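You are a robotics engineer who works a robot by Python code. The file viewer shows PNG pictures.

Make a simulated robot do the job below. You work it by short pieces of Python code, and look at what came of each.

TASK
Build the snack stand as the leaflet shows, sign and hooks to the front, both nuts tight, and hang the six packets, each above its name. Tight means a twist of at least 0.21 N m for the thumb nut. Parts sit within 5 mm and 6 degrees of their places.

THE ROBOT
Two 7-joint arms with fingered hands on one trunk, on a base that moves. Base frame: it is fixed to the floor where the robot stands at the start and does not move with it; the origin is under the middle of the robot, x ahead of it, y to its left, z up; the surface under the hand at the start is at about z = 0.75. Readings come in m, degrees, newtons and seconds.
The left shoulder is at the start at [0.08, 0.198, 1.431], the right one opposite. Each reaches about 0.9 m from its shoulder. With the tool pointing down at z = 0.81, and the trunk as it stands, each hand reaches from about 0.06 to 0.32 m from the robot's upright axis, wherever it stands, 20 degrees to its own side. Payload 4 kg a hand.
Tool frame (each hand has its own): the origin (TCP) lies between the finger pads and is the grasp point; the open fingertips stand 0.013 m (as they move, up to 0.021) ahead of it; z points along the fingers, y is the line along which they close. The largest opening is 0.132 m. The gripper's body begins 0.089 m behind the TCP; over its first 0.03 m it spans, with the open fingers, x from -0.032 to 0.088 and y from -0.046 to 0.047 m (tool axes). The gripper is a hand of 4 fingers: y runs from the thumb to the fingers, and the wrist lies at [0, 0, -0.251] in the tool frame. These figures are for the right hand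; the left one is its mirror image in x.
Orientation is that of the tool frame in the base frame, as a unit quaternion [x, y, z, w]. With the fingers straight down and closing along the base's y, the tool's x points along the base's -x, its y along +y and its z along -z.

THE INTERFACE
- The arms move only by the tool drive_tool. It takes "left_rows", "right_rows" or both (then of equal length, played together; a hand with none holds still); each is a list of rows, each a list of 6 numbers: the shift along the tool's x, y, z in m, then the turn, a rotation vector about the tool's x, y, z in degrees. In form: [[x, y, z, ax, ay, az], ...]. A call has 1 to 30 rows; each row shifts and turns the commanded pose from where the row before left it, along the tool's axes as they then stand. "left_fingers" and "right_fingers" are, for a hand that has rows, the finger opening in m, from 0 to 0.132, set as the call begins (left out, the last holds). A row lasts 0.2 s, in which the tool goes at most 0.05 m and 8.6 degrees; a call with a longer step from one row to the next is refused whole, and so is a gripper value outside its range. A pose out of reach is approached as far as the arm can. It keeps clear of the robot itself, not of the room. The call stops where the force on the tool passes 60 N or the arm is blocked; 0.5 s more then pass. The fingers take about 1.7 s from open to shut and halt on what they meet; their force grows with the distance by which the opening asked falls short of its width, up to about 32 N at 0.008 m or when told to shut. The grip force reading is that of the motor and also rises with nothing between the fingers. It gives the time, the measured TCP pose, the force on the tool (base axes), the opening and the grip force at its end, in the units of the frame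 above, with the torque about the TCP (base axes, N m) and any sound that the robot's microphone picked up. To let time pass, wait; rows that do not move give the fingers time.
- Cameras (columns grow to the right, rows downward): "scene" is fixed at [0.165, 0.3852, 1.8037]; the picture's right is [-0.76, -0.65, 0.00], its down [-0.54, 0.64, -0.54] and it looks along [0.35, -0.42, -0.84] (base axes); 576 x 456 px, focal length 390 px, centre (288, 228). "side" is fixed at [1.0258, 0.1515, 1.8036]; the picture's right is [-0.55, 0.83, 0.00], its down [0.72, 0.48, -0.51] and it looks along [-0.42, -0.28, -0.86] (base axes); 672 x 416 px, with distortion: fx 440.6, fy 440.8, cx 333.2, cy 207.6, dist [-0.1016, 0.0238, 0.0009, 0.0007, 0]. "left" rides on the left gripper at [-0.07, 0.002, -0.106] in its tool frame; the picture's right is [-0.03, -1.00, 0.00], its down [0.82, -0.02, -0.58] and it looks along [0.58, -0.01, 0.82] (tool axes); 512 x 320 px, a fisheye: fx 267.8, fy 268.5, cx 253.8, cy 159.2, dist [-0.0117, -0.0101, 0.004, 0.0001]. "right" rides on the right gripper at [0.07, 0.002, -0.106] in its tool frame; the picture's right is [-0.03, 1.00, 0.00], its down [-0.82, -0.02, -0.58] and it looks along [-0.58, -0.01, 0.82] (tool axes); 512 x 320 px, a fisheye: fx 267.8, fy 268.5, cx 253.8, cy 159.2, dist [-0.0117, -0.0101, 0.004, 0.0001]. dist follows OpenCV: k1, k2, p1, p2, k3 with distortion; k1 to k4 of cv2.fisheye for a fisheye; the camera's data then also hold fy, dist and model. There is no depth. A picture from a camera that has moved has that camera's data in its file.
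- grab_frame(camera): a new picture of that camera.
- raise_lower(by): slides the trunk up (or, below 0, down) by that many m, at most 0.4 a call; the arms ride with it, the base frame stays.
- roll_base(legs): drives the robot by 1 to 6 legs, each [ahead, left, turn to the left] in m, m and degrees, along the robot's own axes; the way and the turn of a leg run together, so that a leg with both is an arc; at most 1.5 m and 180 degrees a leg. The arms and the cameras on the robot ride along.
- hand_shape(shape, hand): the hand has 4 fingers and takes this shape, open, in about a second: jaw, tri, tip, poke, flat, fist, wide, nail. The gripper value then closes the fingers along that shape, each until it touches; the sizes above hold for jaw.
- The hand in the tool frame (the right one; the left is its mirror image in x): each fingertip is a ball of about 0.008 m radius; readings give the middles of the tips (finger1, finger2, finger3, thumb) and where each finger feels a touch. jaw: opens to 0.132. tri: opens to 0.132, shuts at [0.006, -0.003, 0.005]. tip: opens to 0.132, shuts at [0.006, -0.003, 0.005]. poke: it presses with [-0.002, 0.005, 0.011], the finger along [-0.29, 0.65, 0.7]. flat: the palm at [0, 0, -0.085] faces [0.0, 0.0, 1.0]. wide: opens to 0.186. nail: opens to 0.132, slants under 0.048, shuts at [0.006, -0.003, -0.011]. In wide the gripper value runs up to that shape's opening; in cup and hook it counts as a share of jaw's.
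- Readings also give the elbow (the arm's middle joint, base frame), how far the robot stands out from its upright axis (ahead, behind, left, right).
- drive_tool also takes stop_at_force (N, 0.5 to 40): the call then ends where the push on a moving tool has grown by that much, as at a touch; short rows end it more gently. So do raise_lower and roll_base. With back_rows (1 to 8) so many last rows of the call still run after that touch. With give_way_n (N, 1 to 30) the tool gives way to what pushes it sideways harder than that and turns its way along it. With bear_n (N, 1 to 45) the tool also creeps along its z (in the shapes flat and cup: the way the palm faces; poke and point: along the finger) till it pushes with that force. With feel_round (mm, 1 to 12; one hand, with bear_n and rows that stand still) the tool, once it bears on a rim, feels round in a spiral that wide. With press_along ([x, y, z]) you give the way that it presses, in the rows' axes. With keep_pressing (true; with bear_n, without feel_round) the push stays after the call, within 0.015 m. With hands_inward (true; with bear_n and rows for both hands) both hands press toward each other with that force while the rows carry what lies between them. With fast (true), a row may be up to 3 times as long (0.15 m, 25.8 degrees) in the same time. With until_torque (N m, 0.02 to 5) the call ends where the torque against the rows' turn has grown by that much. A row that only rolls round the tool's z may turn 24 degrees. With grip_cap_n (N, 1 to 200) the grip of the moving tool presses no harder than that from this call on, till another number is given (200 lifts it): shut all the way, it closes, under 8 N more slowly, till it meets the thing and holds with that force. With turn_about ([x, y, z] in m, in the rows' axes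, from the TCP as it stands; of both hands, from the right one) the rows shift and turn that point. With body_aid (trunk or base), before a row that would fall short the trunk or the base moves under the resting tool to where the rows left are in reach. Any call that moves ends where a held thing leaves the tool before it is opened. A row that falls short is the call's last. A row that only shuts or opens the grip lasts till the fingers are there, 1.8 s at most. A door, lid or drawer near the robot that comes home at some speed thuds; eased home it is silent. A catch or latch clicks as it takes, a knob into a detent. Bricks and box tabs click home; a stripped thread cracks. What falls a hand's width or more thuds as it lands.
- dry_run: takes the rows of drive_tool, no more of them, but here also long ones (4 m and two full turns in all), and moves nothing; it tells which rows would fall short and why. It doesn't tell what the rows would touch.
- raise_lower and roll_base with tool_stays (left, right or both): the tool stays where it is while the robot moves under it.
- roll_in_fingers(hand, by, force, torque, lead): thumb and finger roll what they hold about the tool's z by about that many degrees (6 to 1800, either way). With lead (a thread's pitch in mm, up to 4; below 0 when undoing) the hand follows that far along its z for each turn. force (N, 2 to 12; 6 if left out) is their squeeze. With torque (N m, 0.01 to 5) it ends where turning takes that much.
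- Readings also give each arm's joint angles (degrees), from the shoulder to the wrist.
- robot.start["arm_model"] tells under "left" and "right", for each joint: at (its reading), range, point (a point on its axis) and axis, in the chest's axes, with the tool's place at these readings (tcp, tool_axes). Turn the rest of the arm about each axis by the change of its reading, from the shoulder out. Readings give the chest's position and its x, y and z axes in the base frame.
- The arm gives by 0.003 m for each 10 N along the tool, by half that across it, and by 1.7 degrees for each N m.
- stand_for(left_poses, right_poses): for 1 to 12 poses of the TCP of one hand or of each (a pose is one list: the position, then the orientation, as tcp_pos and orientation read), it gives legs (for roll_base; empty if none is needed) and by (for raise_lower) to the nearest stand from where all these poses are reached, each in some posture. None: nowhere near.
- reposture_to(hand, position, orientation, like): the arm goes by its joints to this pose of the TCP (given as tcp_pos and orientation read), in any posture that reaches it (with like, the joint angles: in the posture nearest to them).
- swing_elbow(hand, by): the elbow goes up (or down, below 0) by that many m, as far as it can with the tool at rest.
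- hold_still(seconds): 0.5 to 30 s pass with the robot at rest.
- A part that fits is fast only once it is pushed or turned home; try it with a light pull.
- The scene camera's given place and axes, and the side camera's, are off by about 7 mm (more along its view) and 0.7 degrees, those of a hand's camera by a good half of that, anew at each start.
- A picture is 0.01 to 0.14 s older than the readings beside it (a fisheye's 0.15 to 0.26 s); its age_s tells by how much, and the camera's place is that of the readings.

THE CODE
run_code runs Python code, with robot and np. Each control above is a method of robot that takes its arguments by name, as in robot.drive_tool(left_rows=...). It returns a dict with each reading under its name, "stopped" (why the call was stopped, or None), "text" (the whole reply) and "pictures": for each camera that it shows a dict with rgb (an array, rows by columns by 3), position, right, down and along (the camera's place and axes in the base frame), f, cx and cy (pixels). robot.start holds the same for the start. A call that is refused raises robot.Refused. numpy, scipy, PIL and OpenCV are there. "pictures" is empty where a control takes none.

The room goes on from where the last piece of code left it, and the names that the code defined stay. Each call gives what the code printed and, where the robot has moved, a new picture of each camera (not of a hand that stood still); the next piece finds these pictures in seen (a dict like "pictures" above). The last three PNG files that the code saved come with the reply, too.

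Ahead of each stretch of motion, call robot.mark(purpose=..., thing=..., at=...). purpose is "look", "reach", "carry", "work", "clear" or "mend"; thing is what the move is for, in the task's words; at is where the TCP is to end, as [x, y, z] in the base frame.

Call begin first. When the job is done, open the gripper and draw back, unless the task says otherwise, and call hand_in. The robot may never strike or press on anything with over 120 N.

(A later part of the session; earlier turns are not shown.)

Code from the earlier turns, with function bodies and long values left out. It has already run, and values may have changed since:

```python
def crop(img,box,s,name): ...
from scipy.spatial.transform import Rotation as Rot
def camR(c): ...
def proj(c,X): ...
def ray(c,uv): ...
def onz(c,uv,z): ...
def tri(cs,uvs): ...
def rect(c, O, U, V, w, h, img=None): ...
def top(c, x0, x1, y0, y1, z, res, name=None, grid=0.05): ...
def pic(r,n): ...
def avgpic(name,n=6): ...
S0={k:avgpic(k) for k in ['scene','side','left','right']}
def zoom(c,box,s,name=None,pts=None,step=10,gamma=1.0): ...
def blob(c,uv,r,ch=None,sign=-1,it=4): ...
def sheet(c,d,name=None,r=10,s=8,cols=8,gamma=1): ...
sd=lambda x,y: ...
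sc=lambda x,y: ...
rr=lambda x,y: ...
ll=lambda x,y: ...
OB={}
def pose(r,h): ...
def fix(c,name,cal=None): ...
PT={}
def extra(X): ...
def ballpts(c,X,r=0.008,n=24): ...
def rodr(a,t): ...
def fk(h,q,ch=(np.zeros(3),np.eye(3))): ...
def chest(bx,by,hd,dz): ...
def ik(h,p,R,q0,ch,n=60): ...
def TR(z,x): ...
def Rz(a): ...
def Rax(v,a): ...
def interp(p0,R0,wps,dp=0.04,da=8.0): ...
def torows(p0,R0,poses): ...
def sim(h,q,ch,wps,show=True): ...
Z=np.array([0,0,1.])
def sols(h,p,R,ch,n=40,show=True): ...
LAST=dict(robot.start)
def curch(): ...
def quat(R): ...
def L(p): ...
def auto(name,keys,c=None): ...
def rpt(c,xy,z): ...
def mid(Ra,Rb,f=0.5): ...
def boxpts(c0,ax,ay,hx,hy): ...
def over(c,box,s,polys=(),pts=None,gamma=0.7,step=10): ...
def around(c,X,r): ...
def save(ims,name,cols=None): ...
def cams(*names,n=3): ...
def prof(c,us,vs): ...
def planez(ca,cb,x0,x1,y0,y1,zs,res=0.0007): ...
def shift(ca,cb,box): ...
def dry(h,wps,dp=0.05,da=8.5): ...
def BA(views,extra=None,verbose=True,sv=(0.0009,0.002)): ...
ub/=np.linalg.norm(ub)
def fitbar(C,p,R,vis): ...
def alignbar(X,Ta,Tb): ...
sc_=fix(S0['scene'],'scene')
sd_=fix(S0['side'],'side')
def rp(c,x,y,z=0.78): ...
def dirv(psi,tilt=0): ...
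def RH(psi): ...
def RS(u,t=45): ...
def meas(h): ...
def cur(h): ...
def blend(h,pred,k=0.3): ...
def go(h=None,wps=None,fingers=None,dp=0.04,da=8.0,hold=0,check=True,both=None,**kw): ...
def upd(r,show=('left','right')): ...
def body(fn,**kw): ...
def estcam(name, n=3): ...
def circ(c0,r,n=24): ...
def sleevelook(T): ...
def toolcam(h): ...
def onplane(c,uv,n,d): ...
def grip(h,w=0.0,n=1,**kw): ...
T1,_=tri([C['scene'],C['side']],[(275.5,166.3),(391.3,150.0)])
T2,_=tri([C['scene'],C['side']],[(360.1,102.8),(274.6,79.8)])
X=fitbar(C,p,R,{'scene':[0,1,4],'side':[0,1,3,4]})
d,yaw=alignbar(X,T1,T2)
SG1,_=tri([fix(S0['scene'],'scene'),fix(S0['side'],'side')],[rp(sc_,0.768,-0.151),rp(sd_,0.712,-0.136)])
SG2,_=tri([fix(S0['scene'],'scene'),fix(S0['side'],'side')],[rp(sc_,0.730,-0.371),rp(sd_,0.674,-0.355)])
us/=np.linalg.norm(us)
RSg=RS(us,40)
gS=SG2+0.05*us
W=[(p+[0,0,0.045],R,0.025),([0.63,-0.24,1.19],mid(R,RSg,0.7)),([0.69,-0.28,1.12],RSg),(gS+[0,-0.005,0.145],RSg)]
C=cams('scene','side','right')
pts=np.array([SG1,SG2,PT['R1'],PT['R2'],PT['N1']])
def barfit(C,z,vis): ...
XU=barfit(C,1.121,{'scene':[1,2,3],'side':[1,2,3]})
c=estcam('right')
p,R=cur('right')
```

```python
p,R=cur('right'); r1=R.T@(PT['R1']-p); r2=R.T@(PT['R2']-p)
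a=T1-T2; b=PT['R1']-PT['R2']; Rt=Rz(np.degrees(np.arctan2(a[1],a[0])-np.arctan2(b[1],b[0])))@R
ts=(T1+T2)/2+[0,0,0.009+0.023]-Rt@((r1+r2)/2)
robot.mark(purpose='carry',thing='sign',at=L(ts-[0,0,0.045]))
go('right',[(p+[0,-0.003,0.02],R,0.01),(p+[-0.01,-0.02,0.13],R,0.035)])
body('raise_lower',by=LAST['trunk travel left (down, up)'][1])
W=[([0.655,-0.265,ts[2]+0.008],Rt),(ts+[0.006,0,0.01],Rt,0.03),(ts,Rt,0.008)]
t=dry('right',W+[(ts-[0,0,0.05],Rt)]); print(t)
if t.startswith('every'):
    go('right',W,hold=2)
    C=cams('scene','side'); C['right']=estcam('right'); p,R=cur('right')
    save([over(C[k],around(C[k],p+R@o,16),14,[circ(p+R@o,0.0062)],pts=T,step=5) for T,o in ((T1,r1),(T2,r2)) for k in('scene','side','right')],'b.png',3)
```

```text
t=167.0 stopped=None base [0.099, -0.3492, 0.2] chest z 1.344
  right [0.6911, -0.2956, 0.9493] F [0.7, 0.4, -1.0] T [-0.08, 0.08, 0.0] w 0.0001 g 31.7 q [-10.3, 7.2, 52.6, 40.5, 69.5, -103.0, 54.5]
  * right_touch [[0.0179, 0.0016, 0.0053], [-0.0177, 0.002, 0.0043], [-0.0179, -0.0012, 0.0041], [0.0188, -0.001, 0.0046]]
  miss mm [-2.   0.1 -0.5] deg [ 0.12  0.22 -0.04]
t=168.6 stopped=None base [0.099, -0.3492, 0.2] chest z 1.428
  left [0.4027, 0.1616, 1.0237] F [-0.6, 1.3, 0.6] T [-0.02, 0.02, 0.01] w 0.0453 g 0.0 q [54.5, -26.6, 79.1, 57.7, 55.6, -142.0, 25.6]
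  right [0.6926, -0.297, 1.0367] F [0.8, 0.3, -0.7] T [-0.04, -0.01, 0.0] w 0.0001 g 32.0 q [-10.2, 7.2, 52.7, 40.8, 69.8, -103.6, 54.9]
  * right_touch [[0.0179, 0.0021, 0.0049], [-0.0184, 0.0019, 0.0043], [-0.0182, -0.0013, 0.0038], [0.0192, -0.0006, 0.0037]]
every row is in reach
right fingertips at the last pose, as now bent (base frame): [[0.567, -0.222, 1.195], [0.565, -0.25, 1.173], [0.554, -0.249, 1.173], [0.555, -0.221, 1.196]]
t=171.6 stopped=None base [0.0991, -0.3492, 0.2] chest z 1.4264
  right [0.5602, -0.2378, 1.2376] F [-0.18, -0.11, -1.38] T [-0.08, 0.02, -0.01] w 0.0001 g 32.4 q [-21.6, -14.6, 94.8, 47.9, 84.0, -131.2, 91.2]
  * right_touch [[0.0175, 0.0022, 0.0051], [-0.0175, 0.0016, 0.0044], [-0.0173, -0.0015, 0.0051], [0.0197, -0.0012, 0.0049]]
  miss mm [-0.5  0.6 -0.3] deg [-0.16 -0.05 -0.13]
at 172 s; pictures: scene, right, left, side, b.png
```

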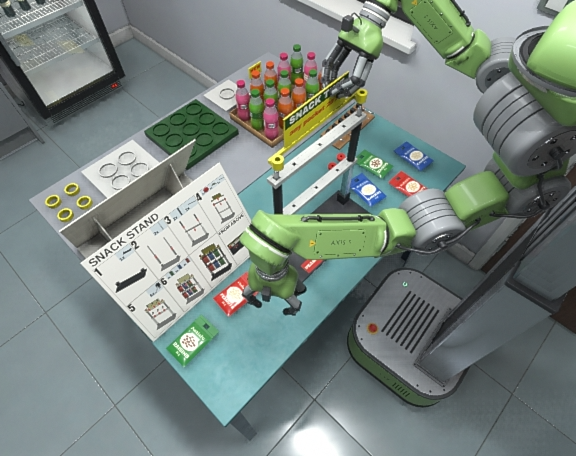

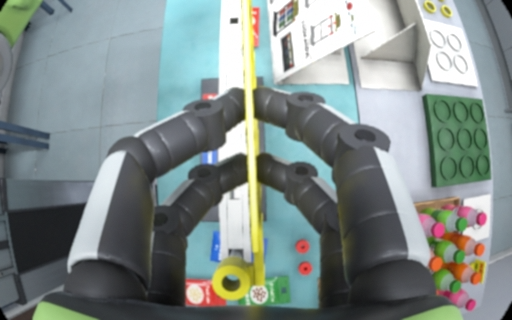

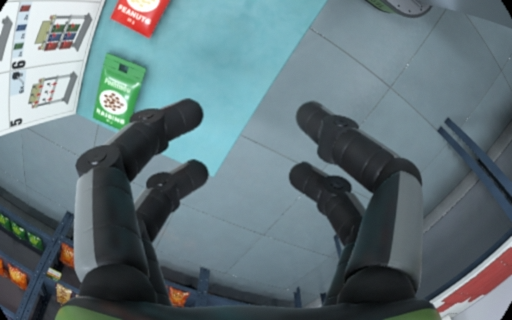

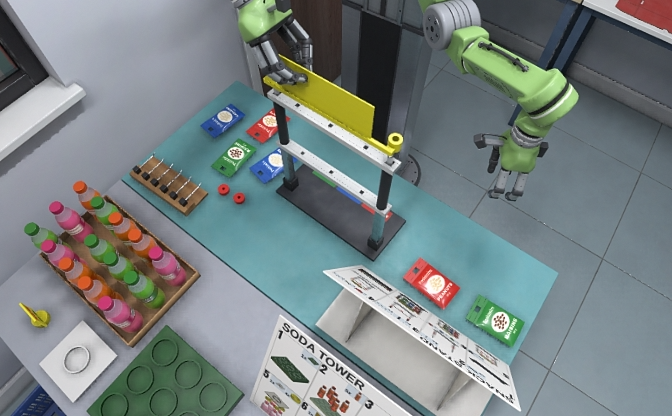

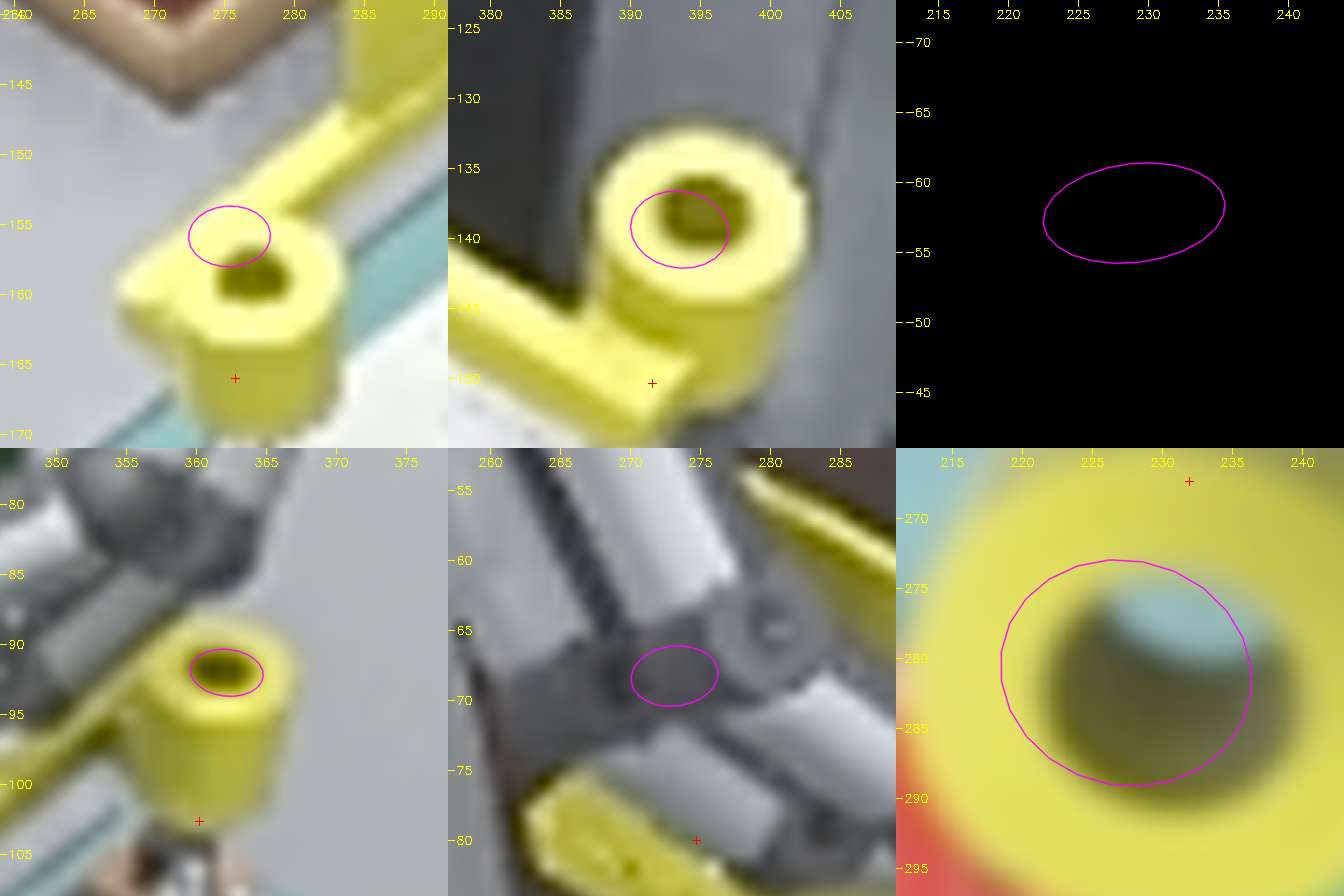

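```python
o1=[blob(C['scene'],(277.1,158.7),4.2),blob(C['side'],(395.3,138.2),5)]; o2=[blob(C['scene'],(361.7,91.8),3.5),np.array([230.7,282.7])]
Ra,e=tri([C['scene'],C['side']],o1); print(Ra,e,Ra-T1)
Rb,e=tri([C['scene'],C['right']],o2); print(Rb,e,Rb-T2,np.linalg.norm(Ra-Rb))
# the scene ray at 0.29 from the left ring
dv=ray(C['scene'],o2[0])[0]; tt=np.linspace(0.9,1.2,3001); Xs=C['scene']['position']+tt[:,None]*dv; Rb2=Xs[np.argmin(abs(np.linalg.norm(Xs-Ra,axis=1)-0.2897))]; print(Rb2,Rb2-T2)
sg=p+R@(R.T@(Rt@(cur('right')[1].T@Z*0)))
k1=Ra+Rz(np.degrees(np.arctan2(a[1],a[0])-np.arctan2(b[1],b[0])))@(SG1-PT['R1'])
save([over(C[k],around(C[k],k1,14),16,pts=k1,step=5) for k in('scene','side')],'b.png'); print(k1)
```

```text
[ 0.55348353 -0.03521316  1.18734782] [array([ 0.2, -0.2]), array([0.2, 0.3])] [-0.00607638  0.00077612  0.02856571]
[ 0.53699003 -0.32622657  1.18955027] [array([ 0.1, -0. ]), array([ 0.2, -0.3])] [ 0.00196959 -0.00122477  0.03042452] 0.29148874288291443
[ 0.5363163  -0.32439478  1.19087331] [0.00129586 0.00060702 0.03174757]
[ 0.56836602 -0.07762931  1.25728127]
at 172 s; pictures: b.png
```

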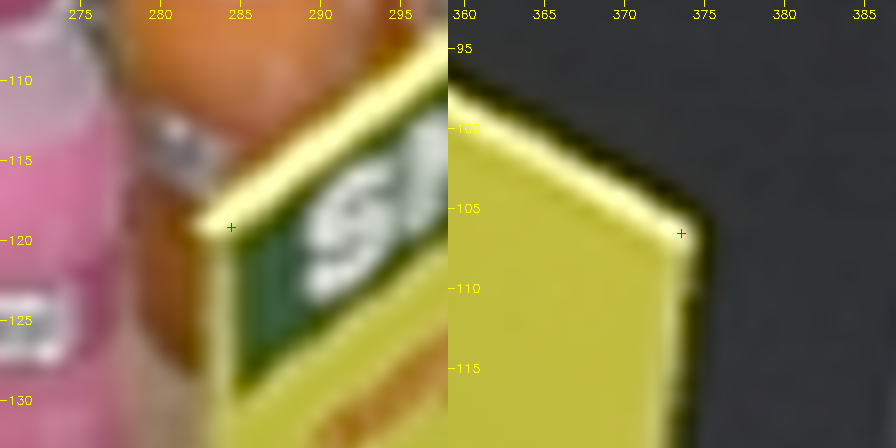

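```python
def rot_between(u,v):
    u=u/np.linalg.norm(u); v=v/np.linalg.norm(v); c=np.cross(u,v); s=np.linalg.norm(c)
    return np.eye(3) if s<1e-9 else Rot.from_rotvec(c/s*np.arctan2(s,u@v)).as_matrix()
Rb3=Rb2*0.8+Rb*0.2
Q_=rot_between(Ra-Rb3,T1-T2); m=(Ra+Rb3)/2; mt=(T1+T2)/2+[0,0,0.029]
pn=mt+Q_@(p-m); Rn=Q_@R; print(pn-p)
r1=R.T@(Ra-p); r2=R.T@(Rb3-p)
go('right',[(pn,Rn,0.003)],hold=1)
C=cams('scene','side'); p,R=cur('right')
Ra,e=tri([C['scene'],C['side']],[blob(C[k],proj(C[k],p+R@r1)[0],4.5) for k in('scene','side')]); print(e,Ra-T1)
dv=ray(C['scene'],blob(C['scene'],proj(C['scene'],p+R@r2)[0],3.5))[0]; Xs=C['scene']['position']+tt[:,None]*dv; Rb2=Xs[np.argmin(abs(np.linalg.norm(Xs-Ra,axis=1)-0.2897))]; print(Rb2-T2)
```

```text
[ 0.00075717 -0.00137982 -0.00159937]
t=172.3 stopped=None base [0.099, -0.3492, 0.2] chest z 1.4265
  right [0.56, -0.2404, 1.2357] F [-0.3, 0.1, -0.1] T [-0.08, 0.02, -0.01] w 0.0001 g 31.6 q [-21.2, -16.1, 94.7, 49.7, 83.3, -129.6, 91.0]
  * right_touch [[0.0178, 0.0026, 0.0053], [-0.0179, 0.0027, 0.0049], [-0.0172, -0.0008, 0.0044], [0.0187, -0.0005, 0.004]]
  miss mm [-1.3 -0.8 -0.5] deg [ 0.46 -0.13 -0.02]
[array([ 0.2, -0.2]), array([0.2, 0.3])] [-0.00085135 -0.00074544  0.03064534]
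[ 0.00012008 -0.00046637  0.02965029]
at 172 s; pictures: scene, side
```

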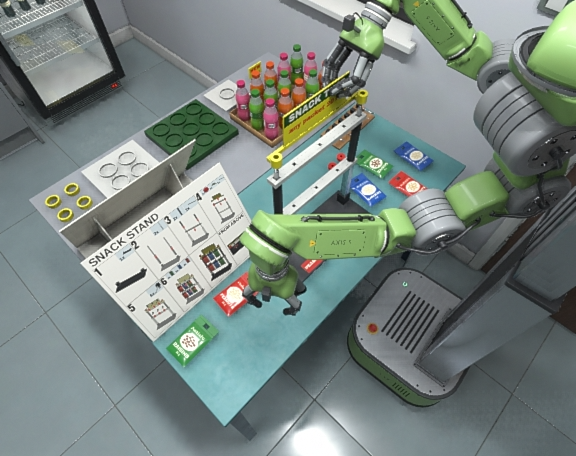

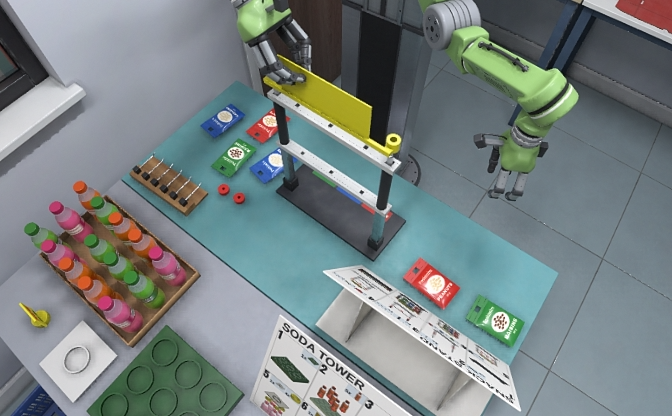

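```python
p,R=cur('right'); q=p+[0.0005,0.0006,0]
r=go('right',[(q-[0,0,0.002],R,0.003),(q-[0,0,0.058],R,0.004)],stop_at_force=4)
C=cams('scene','side'); p,R=cur('right')
Ra,e=tri([C['scene'],C['side']],[proj(C[k],p+R@r1)[0] for k in('scene','side')]); print(Ra)
save([over(C[k],around(C[k],T,18),13,pts=T,step=5) for T in (T1,T2) for k in('scene','side')],'b.png',2)
```

```text
t=175.5 stopped=stopped in row 13 (right hand): the force on the tool changed by as much as was asked; the base [0.099, -0.3492, 0.2] chest z 1.4224
  right [0.5624, -0.2376, 1.1948] F [-0.4, 0.2, 1.3] T [-0.1, 0.02, 0.02] w 0.0001 g 32.4 q [-21.3, -18.5, 88.8, 54.3, 80.0, -125.0, 86.1]
  * right_touch [[0.0183, 0.0023, 0.005], [-0.0185, 0.0021, 0.0042], [-0.0177, -0.0016, 0.0035], [0.0184, -0.0017, 0.004]]
  miss mm [ 1.   1.7 16.7] deg [ 0.2  -0.01  0.02]
[ 0.56064215 -0.0337632   1.1471856 ]
at 175 s; pictures: scene, right, side, b.png
```

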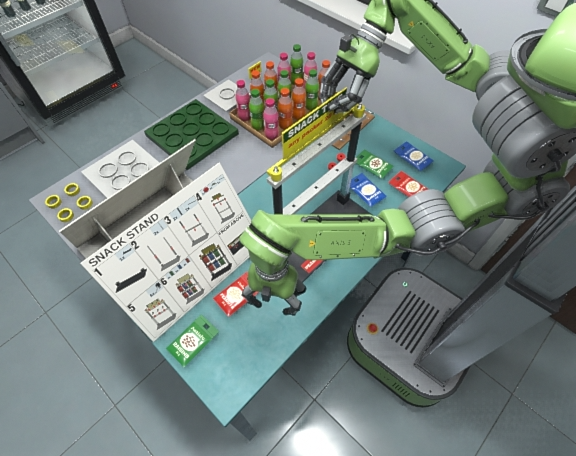

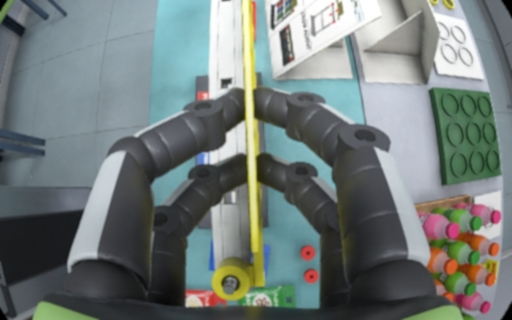

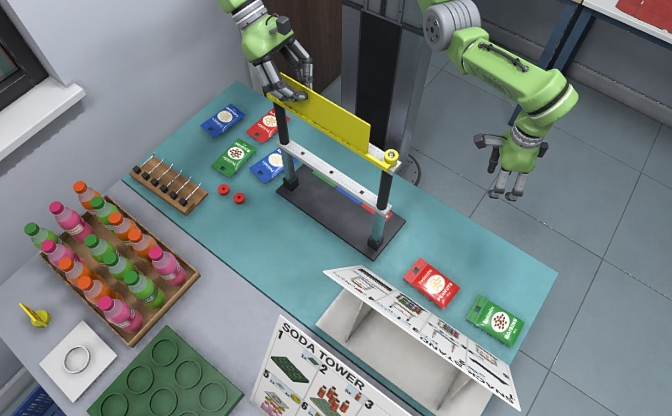

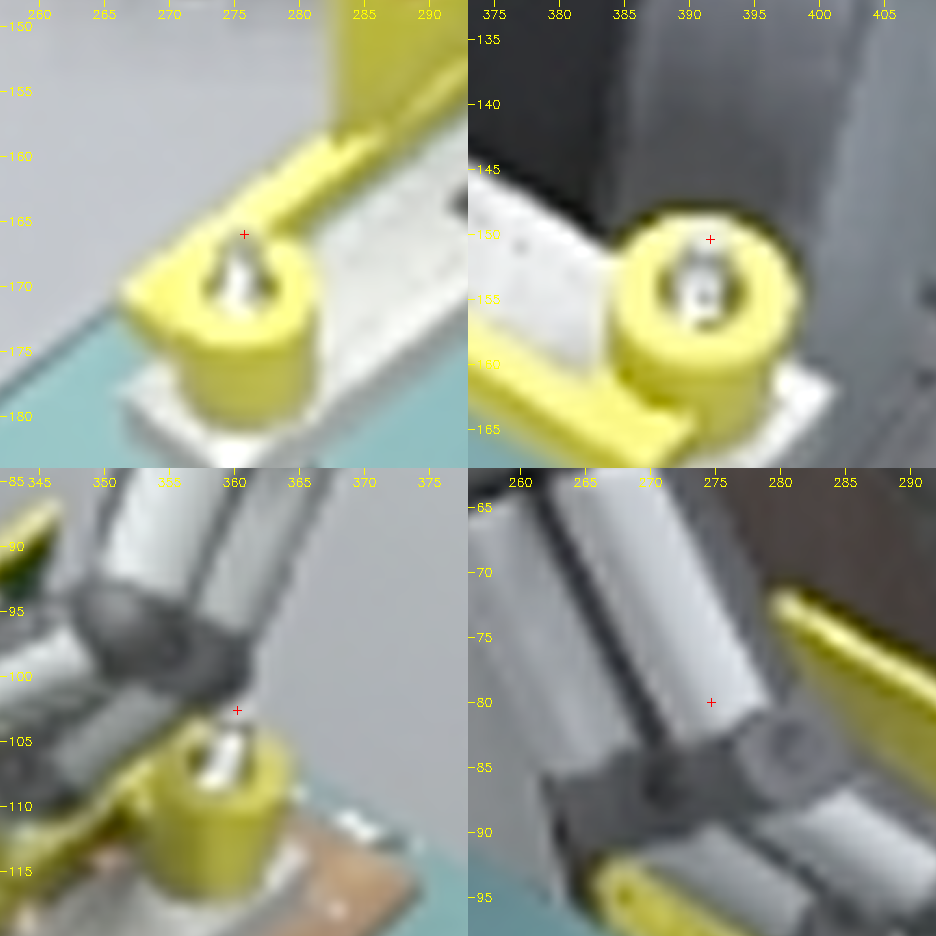

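```python
ch=chest(0,0,0,0)
for z in (1.16,1.175):
    ok=[]
    for d in np.arange(0.38,0.66,0.01):
        q,e=ik('right',np.array([0.078+d,-0.196,z]),TR(-Z,[0,1,0]),[0,10,80,25,65,-150,70],ch,n=150)
        if e<5e-4: ok.append(round(d,2))
    print(z,ok[0],ok[-1])
p,R=cur('right')
robot.mark(purpose='clear',thing='sign',at=L(p+[0,-0.04,0.06]))
grip('right',0.03)
go('right',[(p+[-0.003,-0.04,0.06],R,0.025)])
C=cams('scene','side')
for T in (T1,T2):
    X=T-[0,0,0.012]
    print([np.round(proj(C[k],X)[0],1) for k in C])
save([over(C[k],around(C[k],T,18),13,[circ(T-[0,0,0.013],0.0135)],pts=T,step=5) for T in (T1,T2) for k in('scene','side')],'b.png',2)
```

```text
1.16 0.44 0.64
1.175 0.46 0.64
t=176.8 stopped=None base [0.099, -0.3492, 0.2] chest z 1.4225
  right [0.5619, -0.2394, 1.1966] F [-0.05, -0.05, 0.36] T [0.03, 0.0, -0.01] w 0.0297 g 0.0 q [-21.2, -18.6, 88.8, 54.5, 80.0, -124.9, 86.0]
  tips [[0.0177, 0.0233, 0.0047], [-0.0174, 0.0233, 0.0051], [-0.0183, -0.0231, 0.0055], [0.0175, -0.0234, 0.0047]]
t=178.0 stopped=None base [0.099, -0.3492, 0.2] chest z 1.4225
  right [0.5584, -0.2785, 1.2552] F [-0.3, -0.1, 0.6] T [0.01, 0.02, 0.02] w 0.0303 g 0.1 q [-15.9, -17.4, 96.3, 53.6, 93.4, -140.0, 97.4]
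  miss mm [-1.  -0.9  0.4] deg [-0.15 -0.37 -0.13]
[array([276. , 169.7]), array([390.9, 154.3])]
[array([359.5, 106.5]), array([275.4,  84.3])]
at 178 s; pictures: scene, right, side, b.png
```

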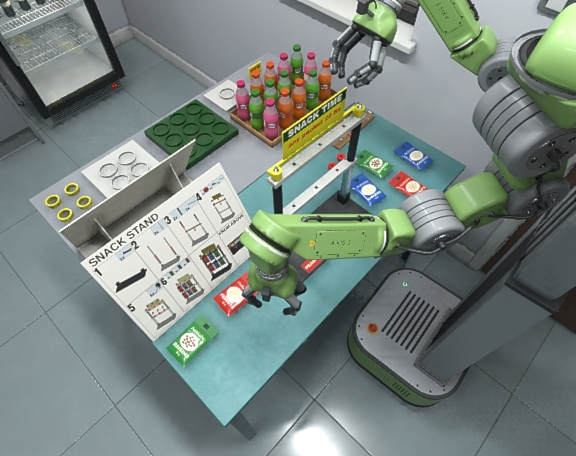

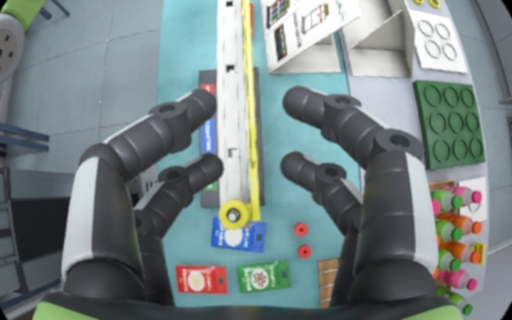

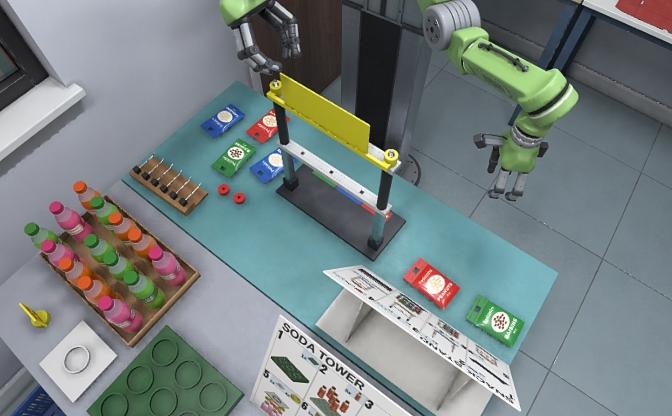

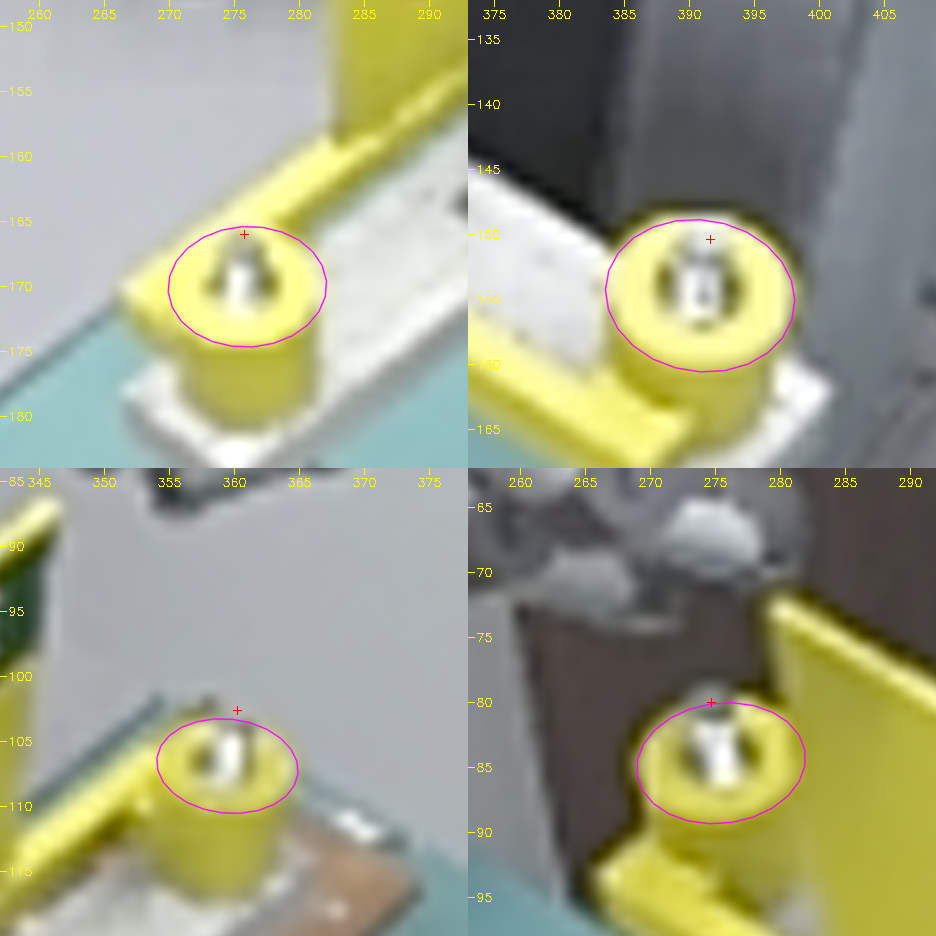

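```python
gN=np.r_[PT['N1'][:2],0.766]
robot.mark(purpose='reach',thing='first thumb nut',at=L(gN))
r=upd(robot.hand_shape(shape='tip',hand='right'),('right',)); print(r['right_fingertips'])
RN=TR(-Z,ub); p,R=cur('right')
W=[([0.61,-0.40,1.22],mid(R,RN,0.4)),([0.65,-0.425,1.05],RN),(gN+[0,0,0.09],RN)]
t=dry('right',W+[(gN,RN)]); print(t)
go('right',W,fingers=0.048,hold=1); print(LAST['right_fingertips'])
```

```text
t=178.9 stopped=None base [0.099, -0.3492, 0.2] chest z 1.4225
  right [0.5581, -0.2783, 1.2553] F [-0.9, 0.1, -0.4] T [0.02, -0.02, 0.02] w 0.1229 g 0.1 q [-16.0, -17.4, 96.4, 53.5, 93.4, -140.0, 97.4]
[[0.0181, 0.0731, 0.0061], [-0.0172, 0.0728, 0.0067], [-0.0181, -0.0733, 0.0065], [0.0175, -0.073, 0.0053]]
right hand would fall short: row 3 (row 3: joint 3, 6 at its end (1 is at the shoulder); short by 0.011 m and 2.0 degrees; another posture of the arm reaches the last pose; with body_aid the robot looks for a place from which the rows are in reach)
right fingertips at the last pose, as now bent (base frame): [[0.723, -0.411, 0.761], [0.721, -0.447, 0.76], [0.574, -0.434, 0.76], [0.577, -0.399, 0.761]]
DRY: right hand would fall short: row 4 (row 4: joint 3, 6 at its end (1 is at the shoulder); short by 0.019 m and 2.0 degrees; another posture of the arm reaches the last pose; with body_aid the robot looks for a place from which the rows are in reach)
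right fingertips at the last pose, as now bent (base frame): [[0.724, -0.411, 0.851], [0.721, -0.447, 0.85], [0.575, -0.434, 0.85], [0.577, -0.398, 0.851]]
Traceback (most recent call last):
  File "code67", line 8, in <module>
    go('right',W,fingers=0.048,hold=1); print(LAST['right_fingertips'])
    ~~^^^^^^^^^^^^^^^^^^^^^^^^^^^^^^^^
  File "code49", line 21, in go
    if not d['text'].startswith('every row is in reach'): print('DRY:',d['text']); raise RuntimeError('not in reach')
                                                                                   ^^^^^^^^^^^^^^^^^^^^^^^^^^^^^^^^^^
RuntimeError: not in reach
at 179 s; pictures: scene, right, side
```

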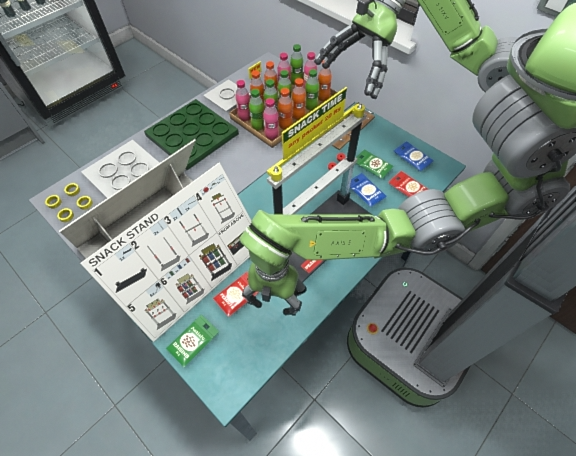

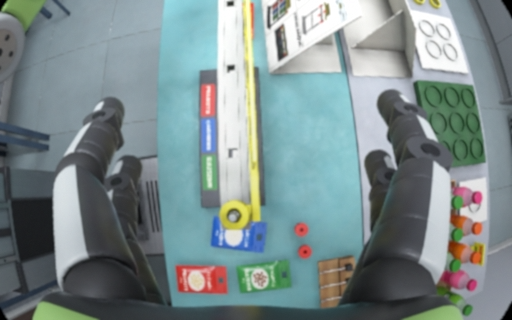

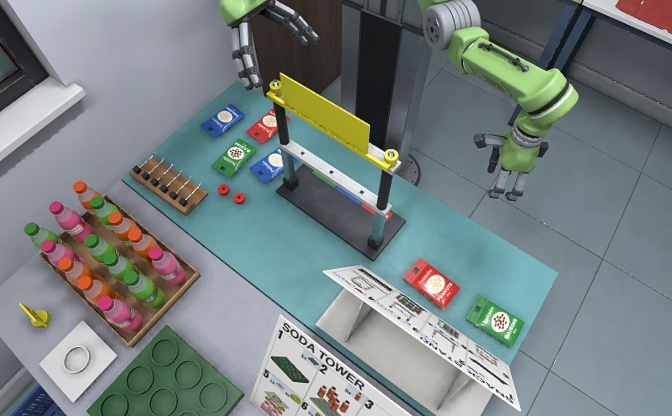

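```python
p,R=cur('right')
W=[([0.62,-0.40,1.24],R),([0.655,-0.43,1.08],mid(R,RN,0.6)),([0.652,-0.425,0.95],RN),(gN+[0,0,0.07],RN)]
t=dry('right',W+[(gN,RN)]); print(t)
go('right',W,fingers=0.048,hold=1); print(LAST['right_fingertips'])
```

```text
every row is in reach
right fingertips at the last pose, as now bent (base frame): [[0.724, -0.411, 0.761], [0.721, -0.447, 0.76], [0.574, -0.434, 0.759], [0.577, -0.398, 0.76]]
t=182.9 stopped=None base [0.0991, -0.3492, 0.2] chest z 1.4225
  right [0.6488, -0.4211, 0.834] F [-0.9, 0.5, 0.0] T [-0.02, -0.01, -0.01] w 0.0486 g 0.1 q [-14.8, 15.2, 27.9, 39.3, 30.2, -99.0, 50.2]
  miss mm [-0.9  0.1 -2. ] deg [-0.16  0.01  0.21]
[[0.0179, 0.0325, 0.0051], [-0.0175, 0.031, 0.0053], [-0.0175, -0.0326, 0.005], [0.0168, -0.0319, 0.005]]
at 183 s; pictures: scene, right, side
```

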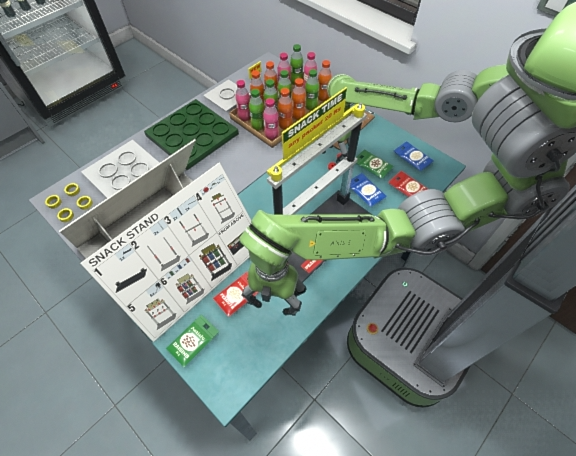

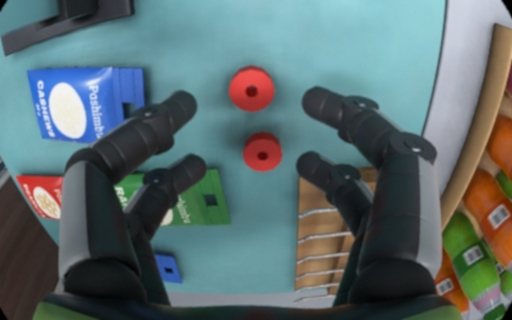

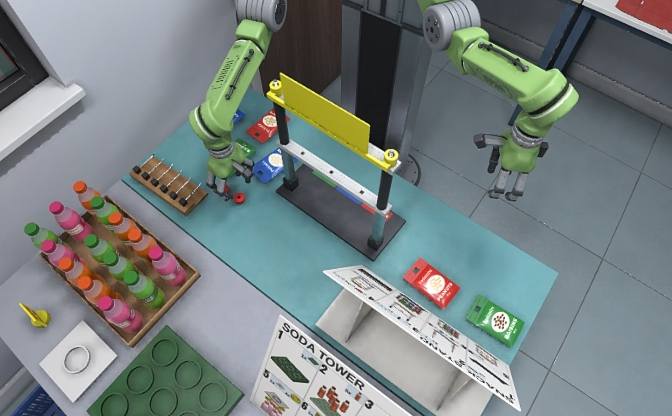

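```python
v6=dict(name='right',c=avgpic('right',3),ob={},known=[])
go('right',[(gN+[0,0,0.028],RN)],fingers=0.030,dp=0.012,hold=1); print(LAST['right_fingertips'])
c=estcam('right'); p,R=cur('right')
for k in('N1','N2'):
    uv=blob(c,proj(c,PT[k])[0],12,0); print(k,uv,onz(c,[uv],PT[k][2])-PT[k])
save([zoom(v6['c'],(285,160,385,305),7,gamma=0.7),top(c,0.61,0.69,-0.51,-0.39,0.7665,0.00015,grid=0.01)],'a.png')
```

```text
t=184.3 stopped=None base [0.099, -0.3492, 0.2] chest z 1.4277
  right [0.6482, -0.4232, 0.7942] F [-0.7, 0.7, 0.9] T [0.01, 0.01, -0.05] w 0.0291 g 0.0 q [-14.6, 21.8, 19.4, 31.9, 25.2, -86.8, 45.0]
  miss mm [-1.5 -2.   0.2] deg [0.   0.   0.05]
[[0.0176, 0.0224, 0.0052], [-0.0186, 0.0224, 0.0047], [-0.0179, -0.0219, 0.0051], [0.018, -0.0235, 0.0051]]
N1 [251.64546738 114.5979165 ] [[ 0.0009337  -0.00097161  0.        ]]
N2 [268.78134372 182.99551319] [[0.00422836 0.00266463 0.        ]]
at 184 s; pictures: scene, right, side, a.png
```

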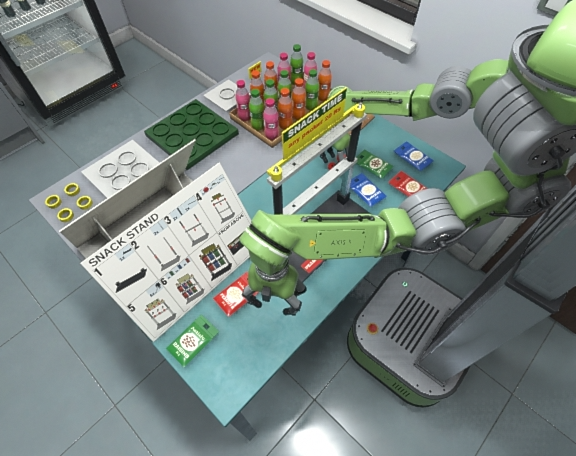

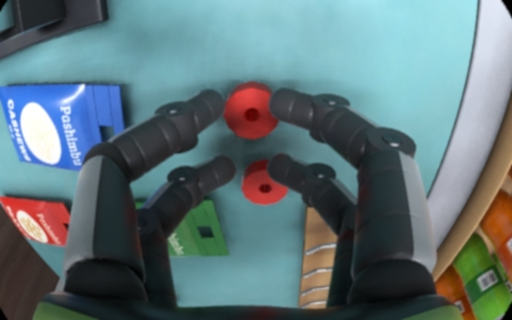

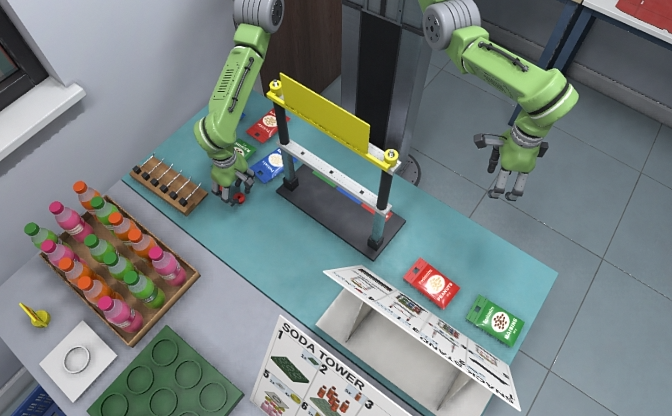

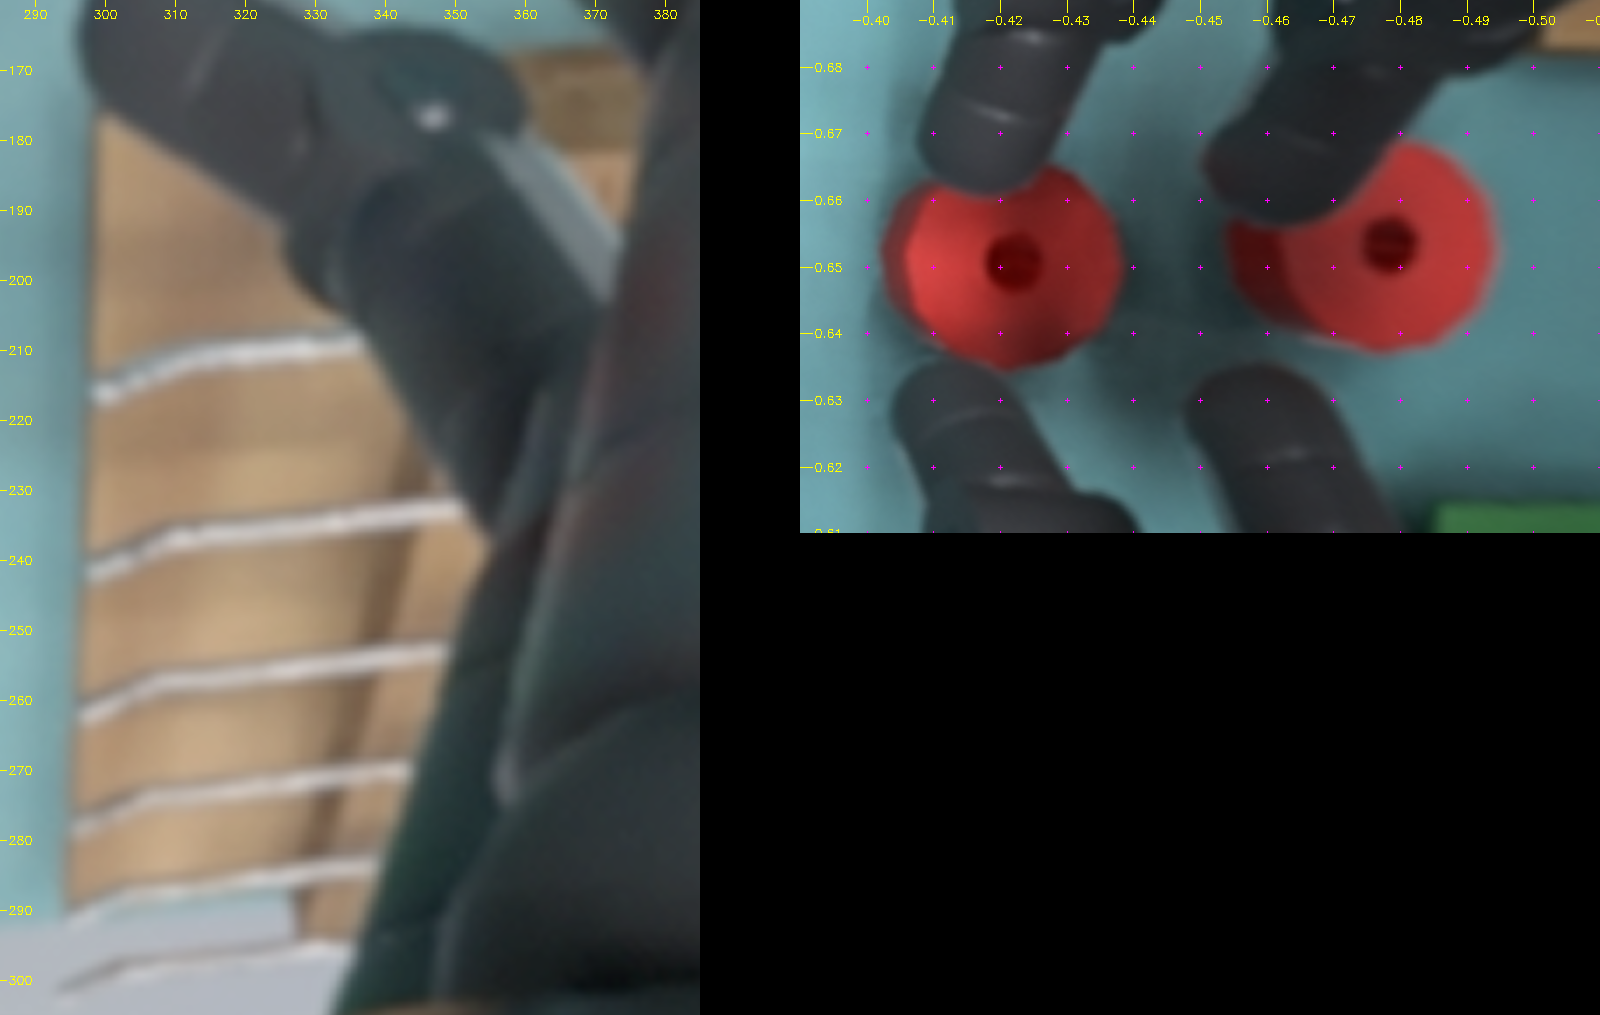

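```python
g=gN+[0.0009,-0.001,0]; g[2]=0.7668
go('right',[(g,RN)],dp=0.009)
grip('right',0.0,n=4,grip_cap_n=15)
c=estcam('right'); p,R=cur('right'); uv=blob(c,proj(c,p+R@[0,0,0.0003])[0],16,0); print(uv,R.T@(onz(c,[uv],0.7665)[0]-p))
```

```text
t=185.5 stopped=None base [0.099, -0.3492, 0.2] chest z 1.4277
  right [0.6503, -0.4248, 0.7663] F [-0.3, 0.3, 0.1] T [-0.03, -0.01, 0.0] w 0.0299 g 0.0 q [-14.4, 30.0, 10.1, 25.7, 21.8, -77.6, 41.5]
  miss mm [-0.3 -2.6 -0.5] deg [0.   0.   0.05]
t=187.2 stopped=None base [0.099, -0.3492, 0.2] chest z 1.4277
  right [0.65, -0.4246, 0.7663] F [0.01, 0.01, 0.45] T [0.05, 0.01, 0.01] w 0.0046 g 14.8 q [-14.4, 29.9, 10.1, 25.8, 21.8, -77.6, 41.5]
  * right_touch [[0.0141, 0.0032, 0.0057], [-0.0149, 0.0019, 0.0029], [-0.0141, -0.0074, 0.0056], [0.0151, -0.0043, 0.0029]]
  tips [[0.0187, 0.005, 0.0052], [-0.0184, 0.0051, 0.0025], [-0.0185, -0.0084, 0.0042], [0.0192, -0.0092, 0.0034]]
[247.74500777 142.91665044] [-0.00031187 -0.00096448  0.00015   ]
at 187 s; pictures: scene, right, side
```

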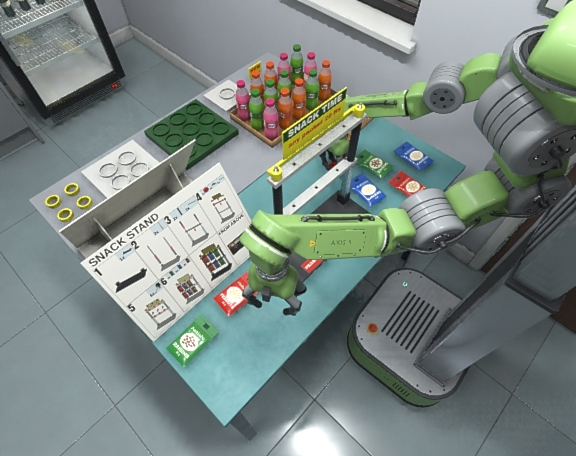

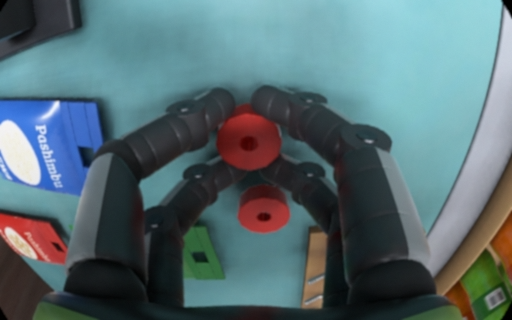

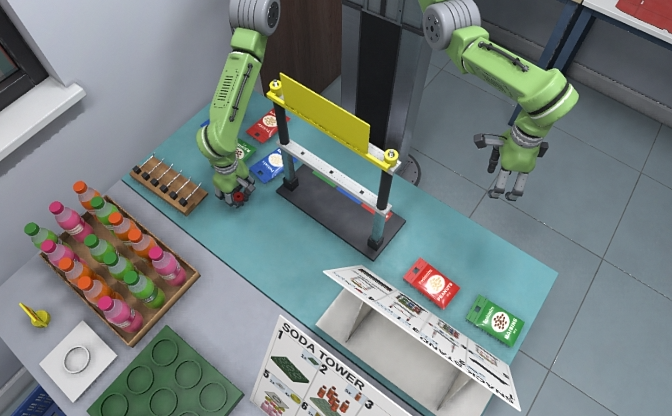

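```python
hn=np.array([-0.0003,-0.001,0.0003])   # middle of the nut's top in the tool frame
tn=T2+[0,0,0.016+0.007]-RN@hn
robot.mark(purpose='carry',thing='first thumb nut',at=L(tn-[0,0,0.012]))
p,R=cur('right')
go('right',[(p+[0,0,0.016],R,0.008),([0.655,-0.43,1.10],RN)])
bx,by,_=LAST['robot x, y, heading']
body('roll_base',legs=[[-0.003-bx,-0.225-by,0]],tool_stays='right')
if LAST['trunk travel left (down, up)'][1]>0.006: print('trunk',LAST['trunk travel left (down, up)'])
W=[([0.61,-0.40,1.20],RN),(tn+[0.01,-0.02,0.008],RN,0.025),(tn,RN,0.008)]
sim('right',LAST['right_joint angles'],curch(),W); t=dry('right',W+[(tn-[0,0,0.02],RN)]); print(t)
```

```text
t=189.7 stopped=None base [0.099, -0.3492, 0.2] chest z 1.4303
  right [0.6528, -0.4297, 1.1019] F [-0.4, 0.7, -1.2] T [0.0, 0.01, -0.02] w 0.0038 g 15.1 q [-13.6, 6.2, 72.8, 34.2, 60.6, -148.6, 79.4]
  * right_touch [[0.0153, 0.0028, 0.0037], [-0.0156, -0.0014, 0.0041], [-0.0149, -0.0029, 0.0045], [0.0172, -0.0044, 0.003]]
  miss mm [-2.2  0.3  1.9] deg [-0.08 -0.08  0.05]
t=193.4 stopped=None base [0.0039, -0.2239, -0.0] chest z 1.4269
  left [0.3006, 0.284, 1.0236] F [-0.3, 0.0, -0.3] T [0.03, -0.03, -0.02] w 0.0453 g 0.1 q [54.6, -27.5, 81.0, 56.2, 54.8, -140.9, 24.7]
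  right [0.6568, -0.4311, 1.0999] F [0.0, -0.1, 0.2] T [-0.02, -0.01, -0.02] w 0.0038 g 15.5 q [1.1, 36.7, 41.9, 29.0, 52.0, -137.4, 56.1]
  * right_touch [[0.0152, 0.0033, 0.004], [-0.0162, -0.0012, 0.0031], [-0.0148, -0.0034, 0.004], [0.017, -0.0042, 0.003]]
[ 0.61 -0.4   1.2 ] [  -2   30   71   15   68 -157   76] err 0.000 elbow [ 0.32 -0.41  1.35]
[ 0.546 -0.345  1.19 ] [  -9   10   94   13   70 -160   84] err 0.000 elbow [ 0.26 -0.39  1.34]
[ 0.536 -0.325  1.182] [ -12    7   95   15   69 -158   86] err 0.000 elbow [ 0.25 -0.38  1.33]
every row is in reach
right fingertips at the last pose, as now bent (base frame): [[0.542, -0.306, 1.157], [0.535, -0.342, 1.16], [0.53, -0.341, 1.159], [0.53, -0.304, 1.159]]
at 193 s; pictures: scene, right, left, side
```

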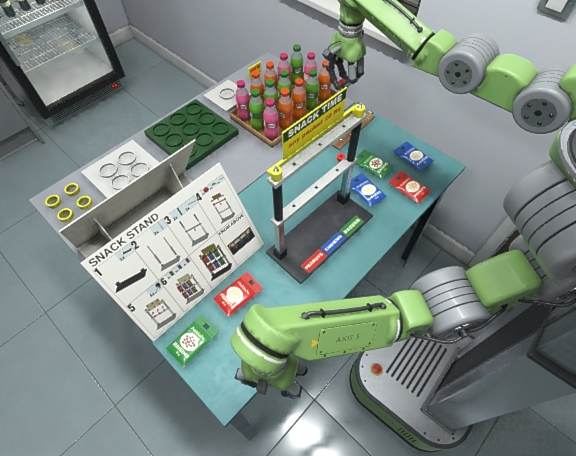

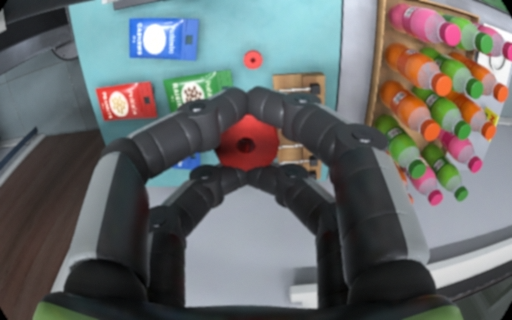

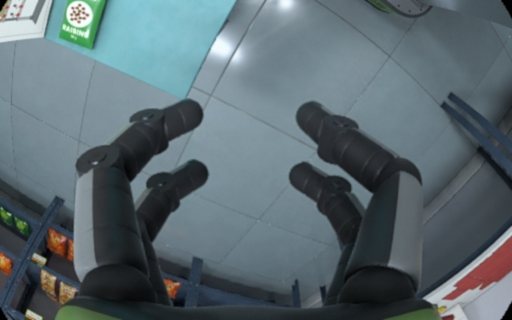

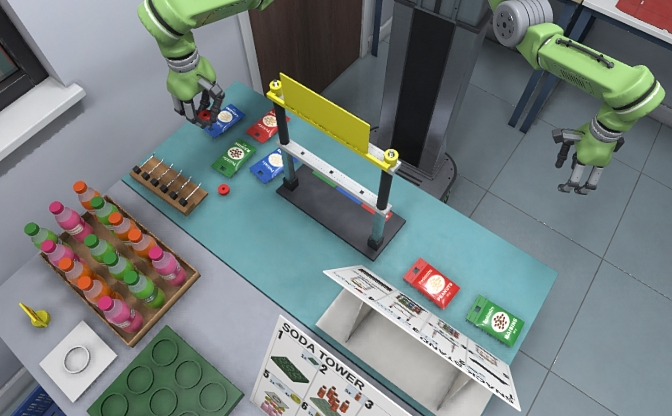

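```python
C=cams('scene','side'); C['right']=estcam('right'); p,R=cur('right'); print(LAST['right_fingertips'])
ct=p+R@hn
polys=[circ(ct,0.016),circ(ct,0.0043),circ(ct-[0,0,0.016],0.016)]
save([over(C['right'],around(C['right'],ct,50),6,polys,gamma=0.5),over(C['side'],around(C['side'],ct,15),20,polys,step=5),over(C['scene'],around(C['scene'],ct,15),20,polys,step=5)],'a.png')
```

```text
[[0.0187, 0.005, 0.0052], [-0.018, 0.0013, 0.0013], [-0.0179, -0.0036, 0.003], [0.0187, -0.007, 0.0033]]
at 193 s; pictures: a.png
```

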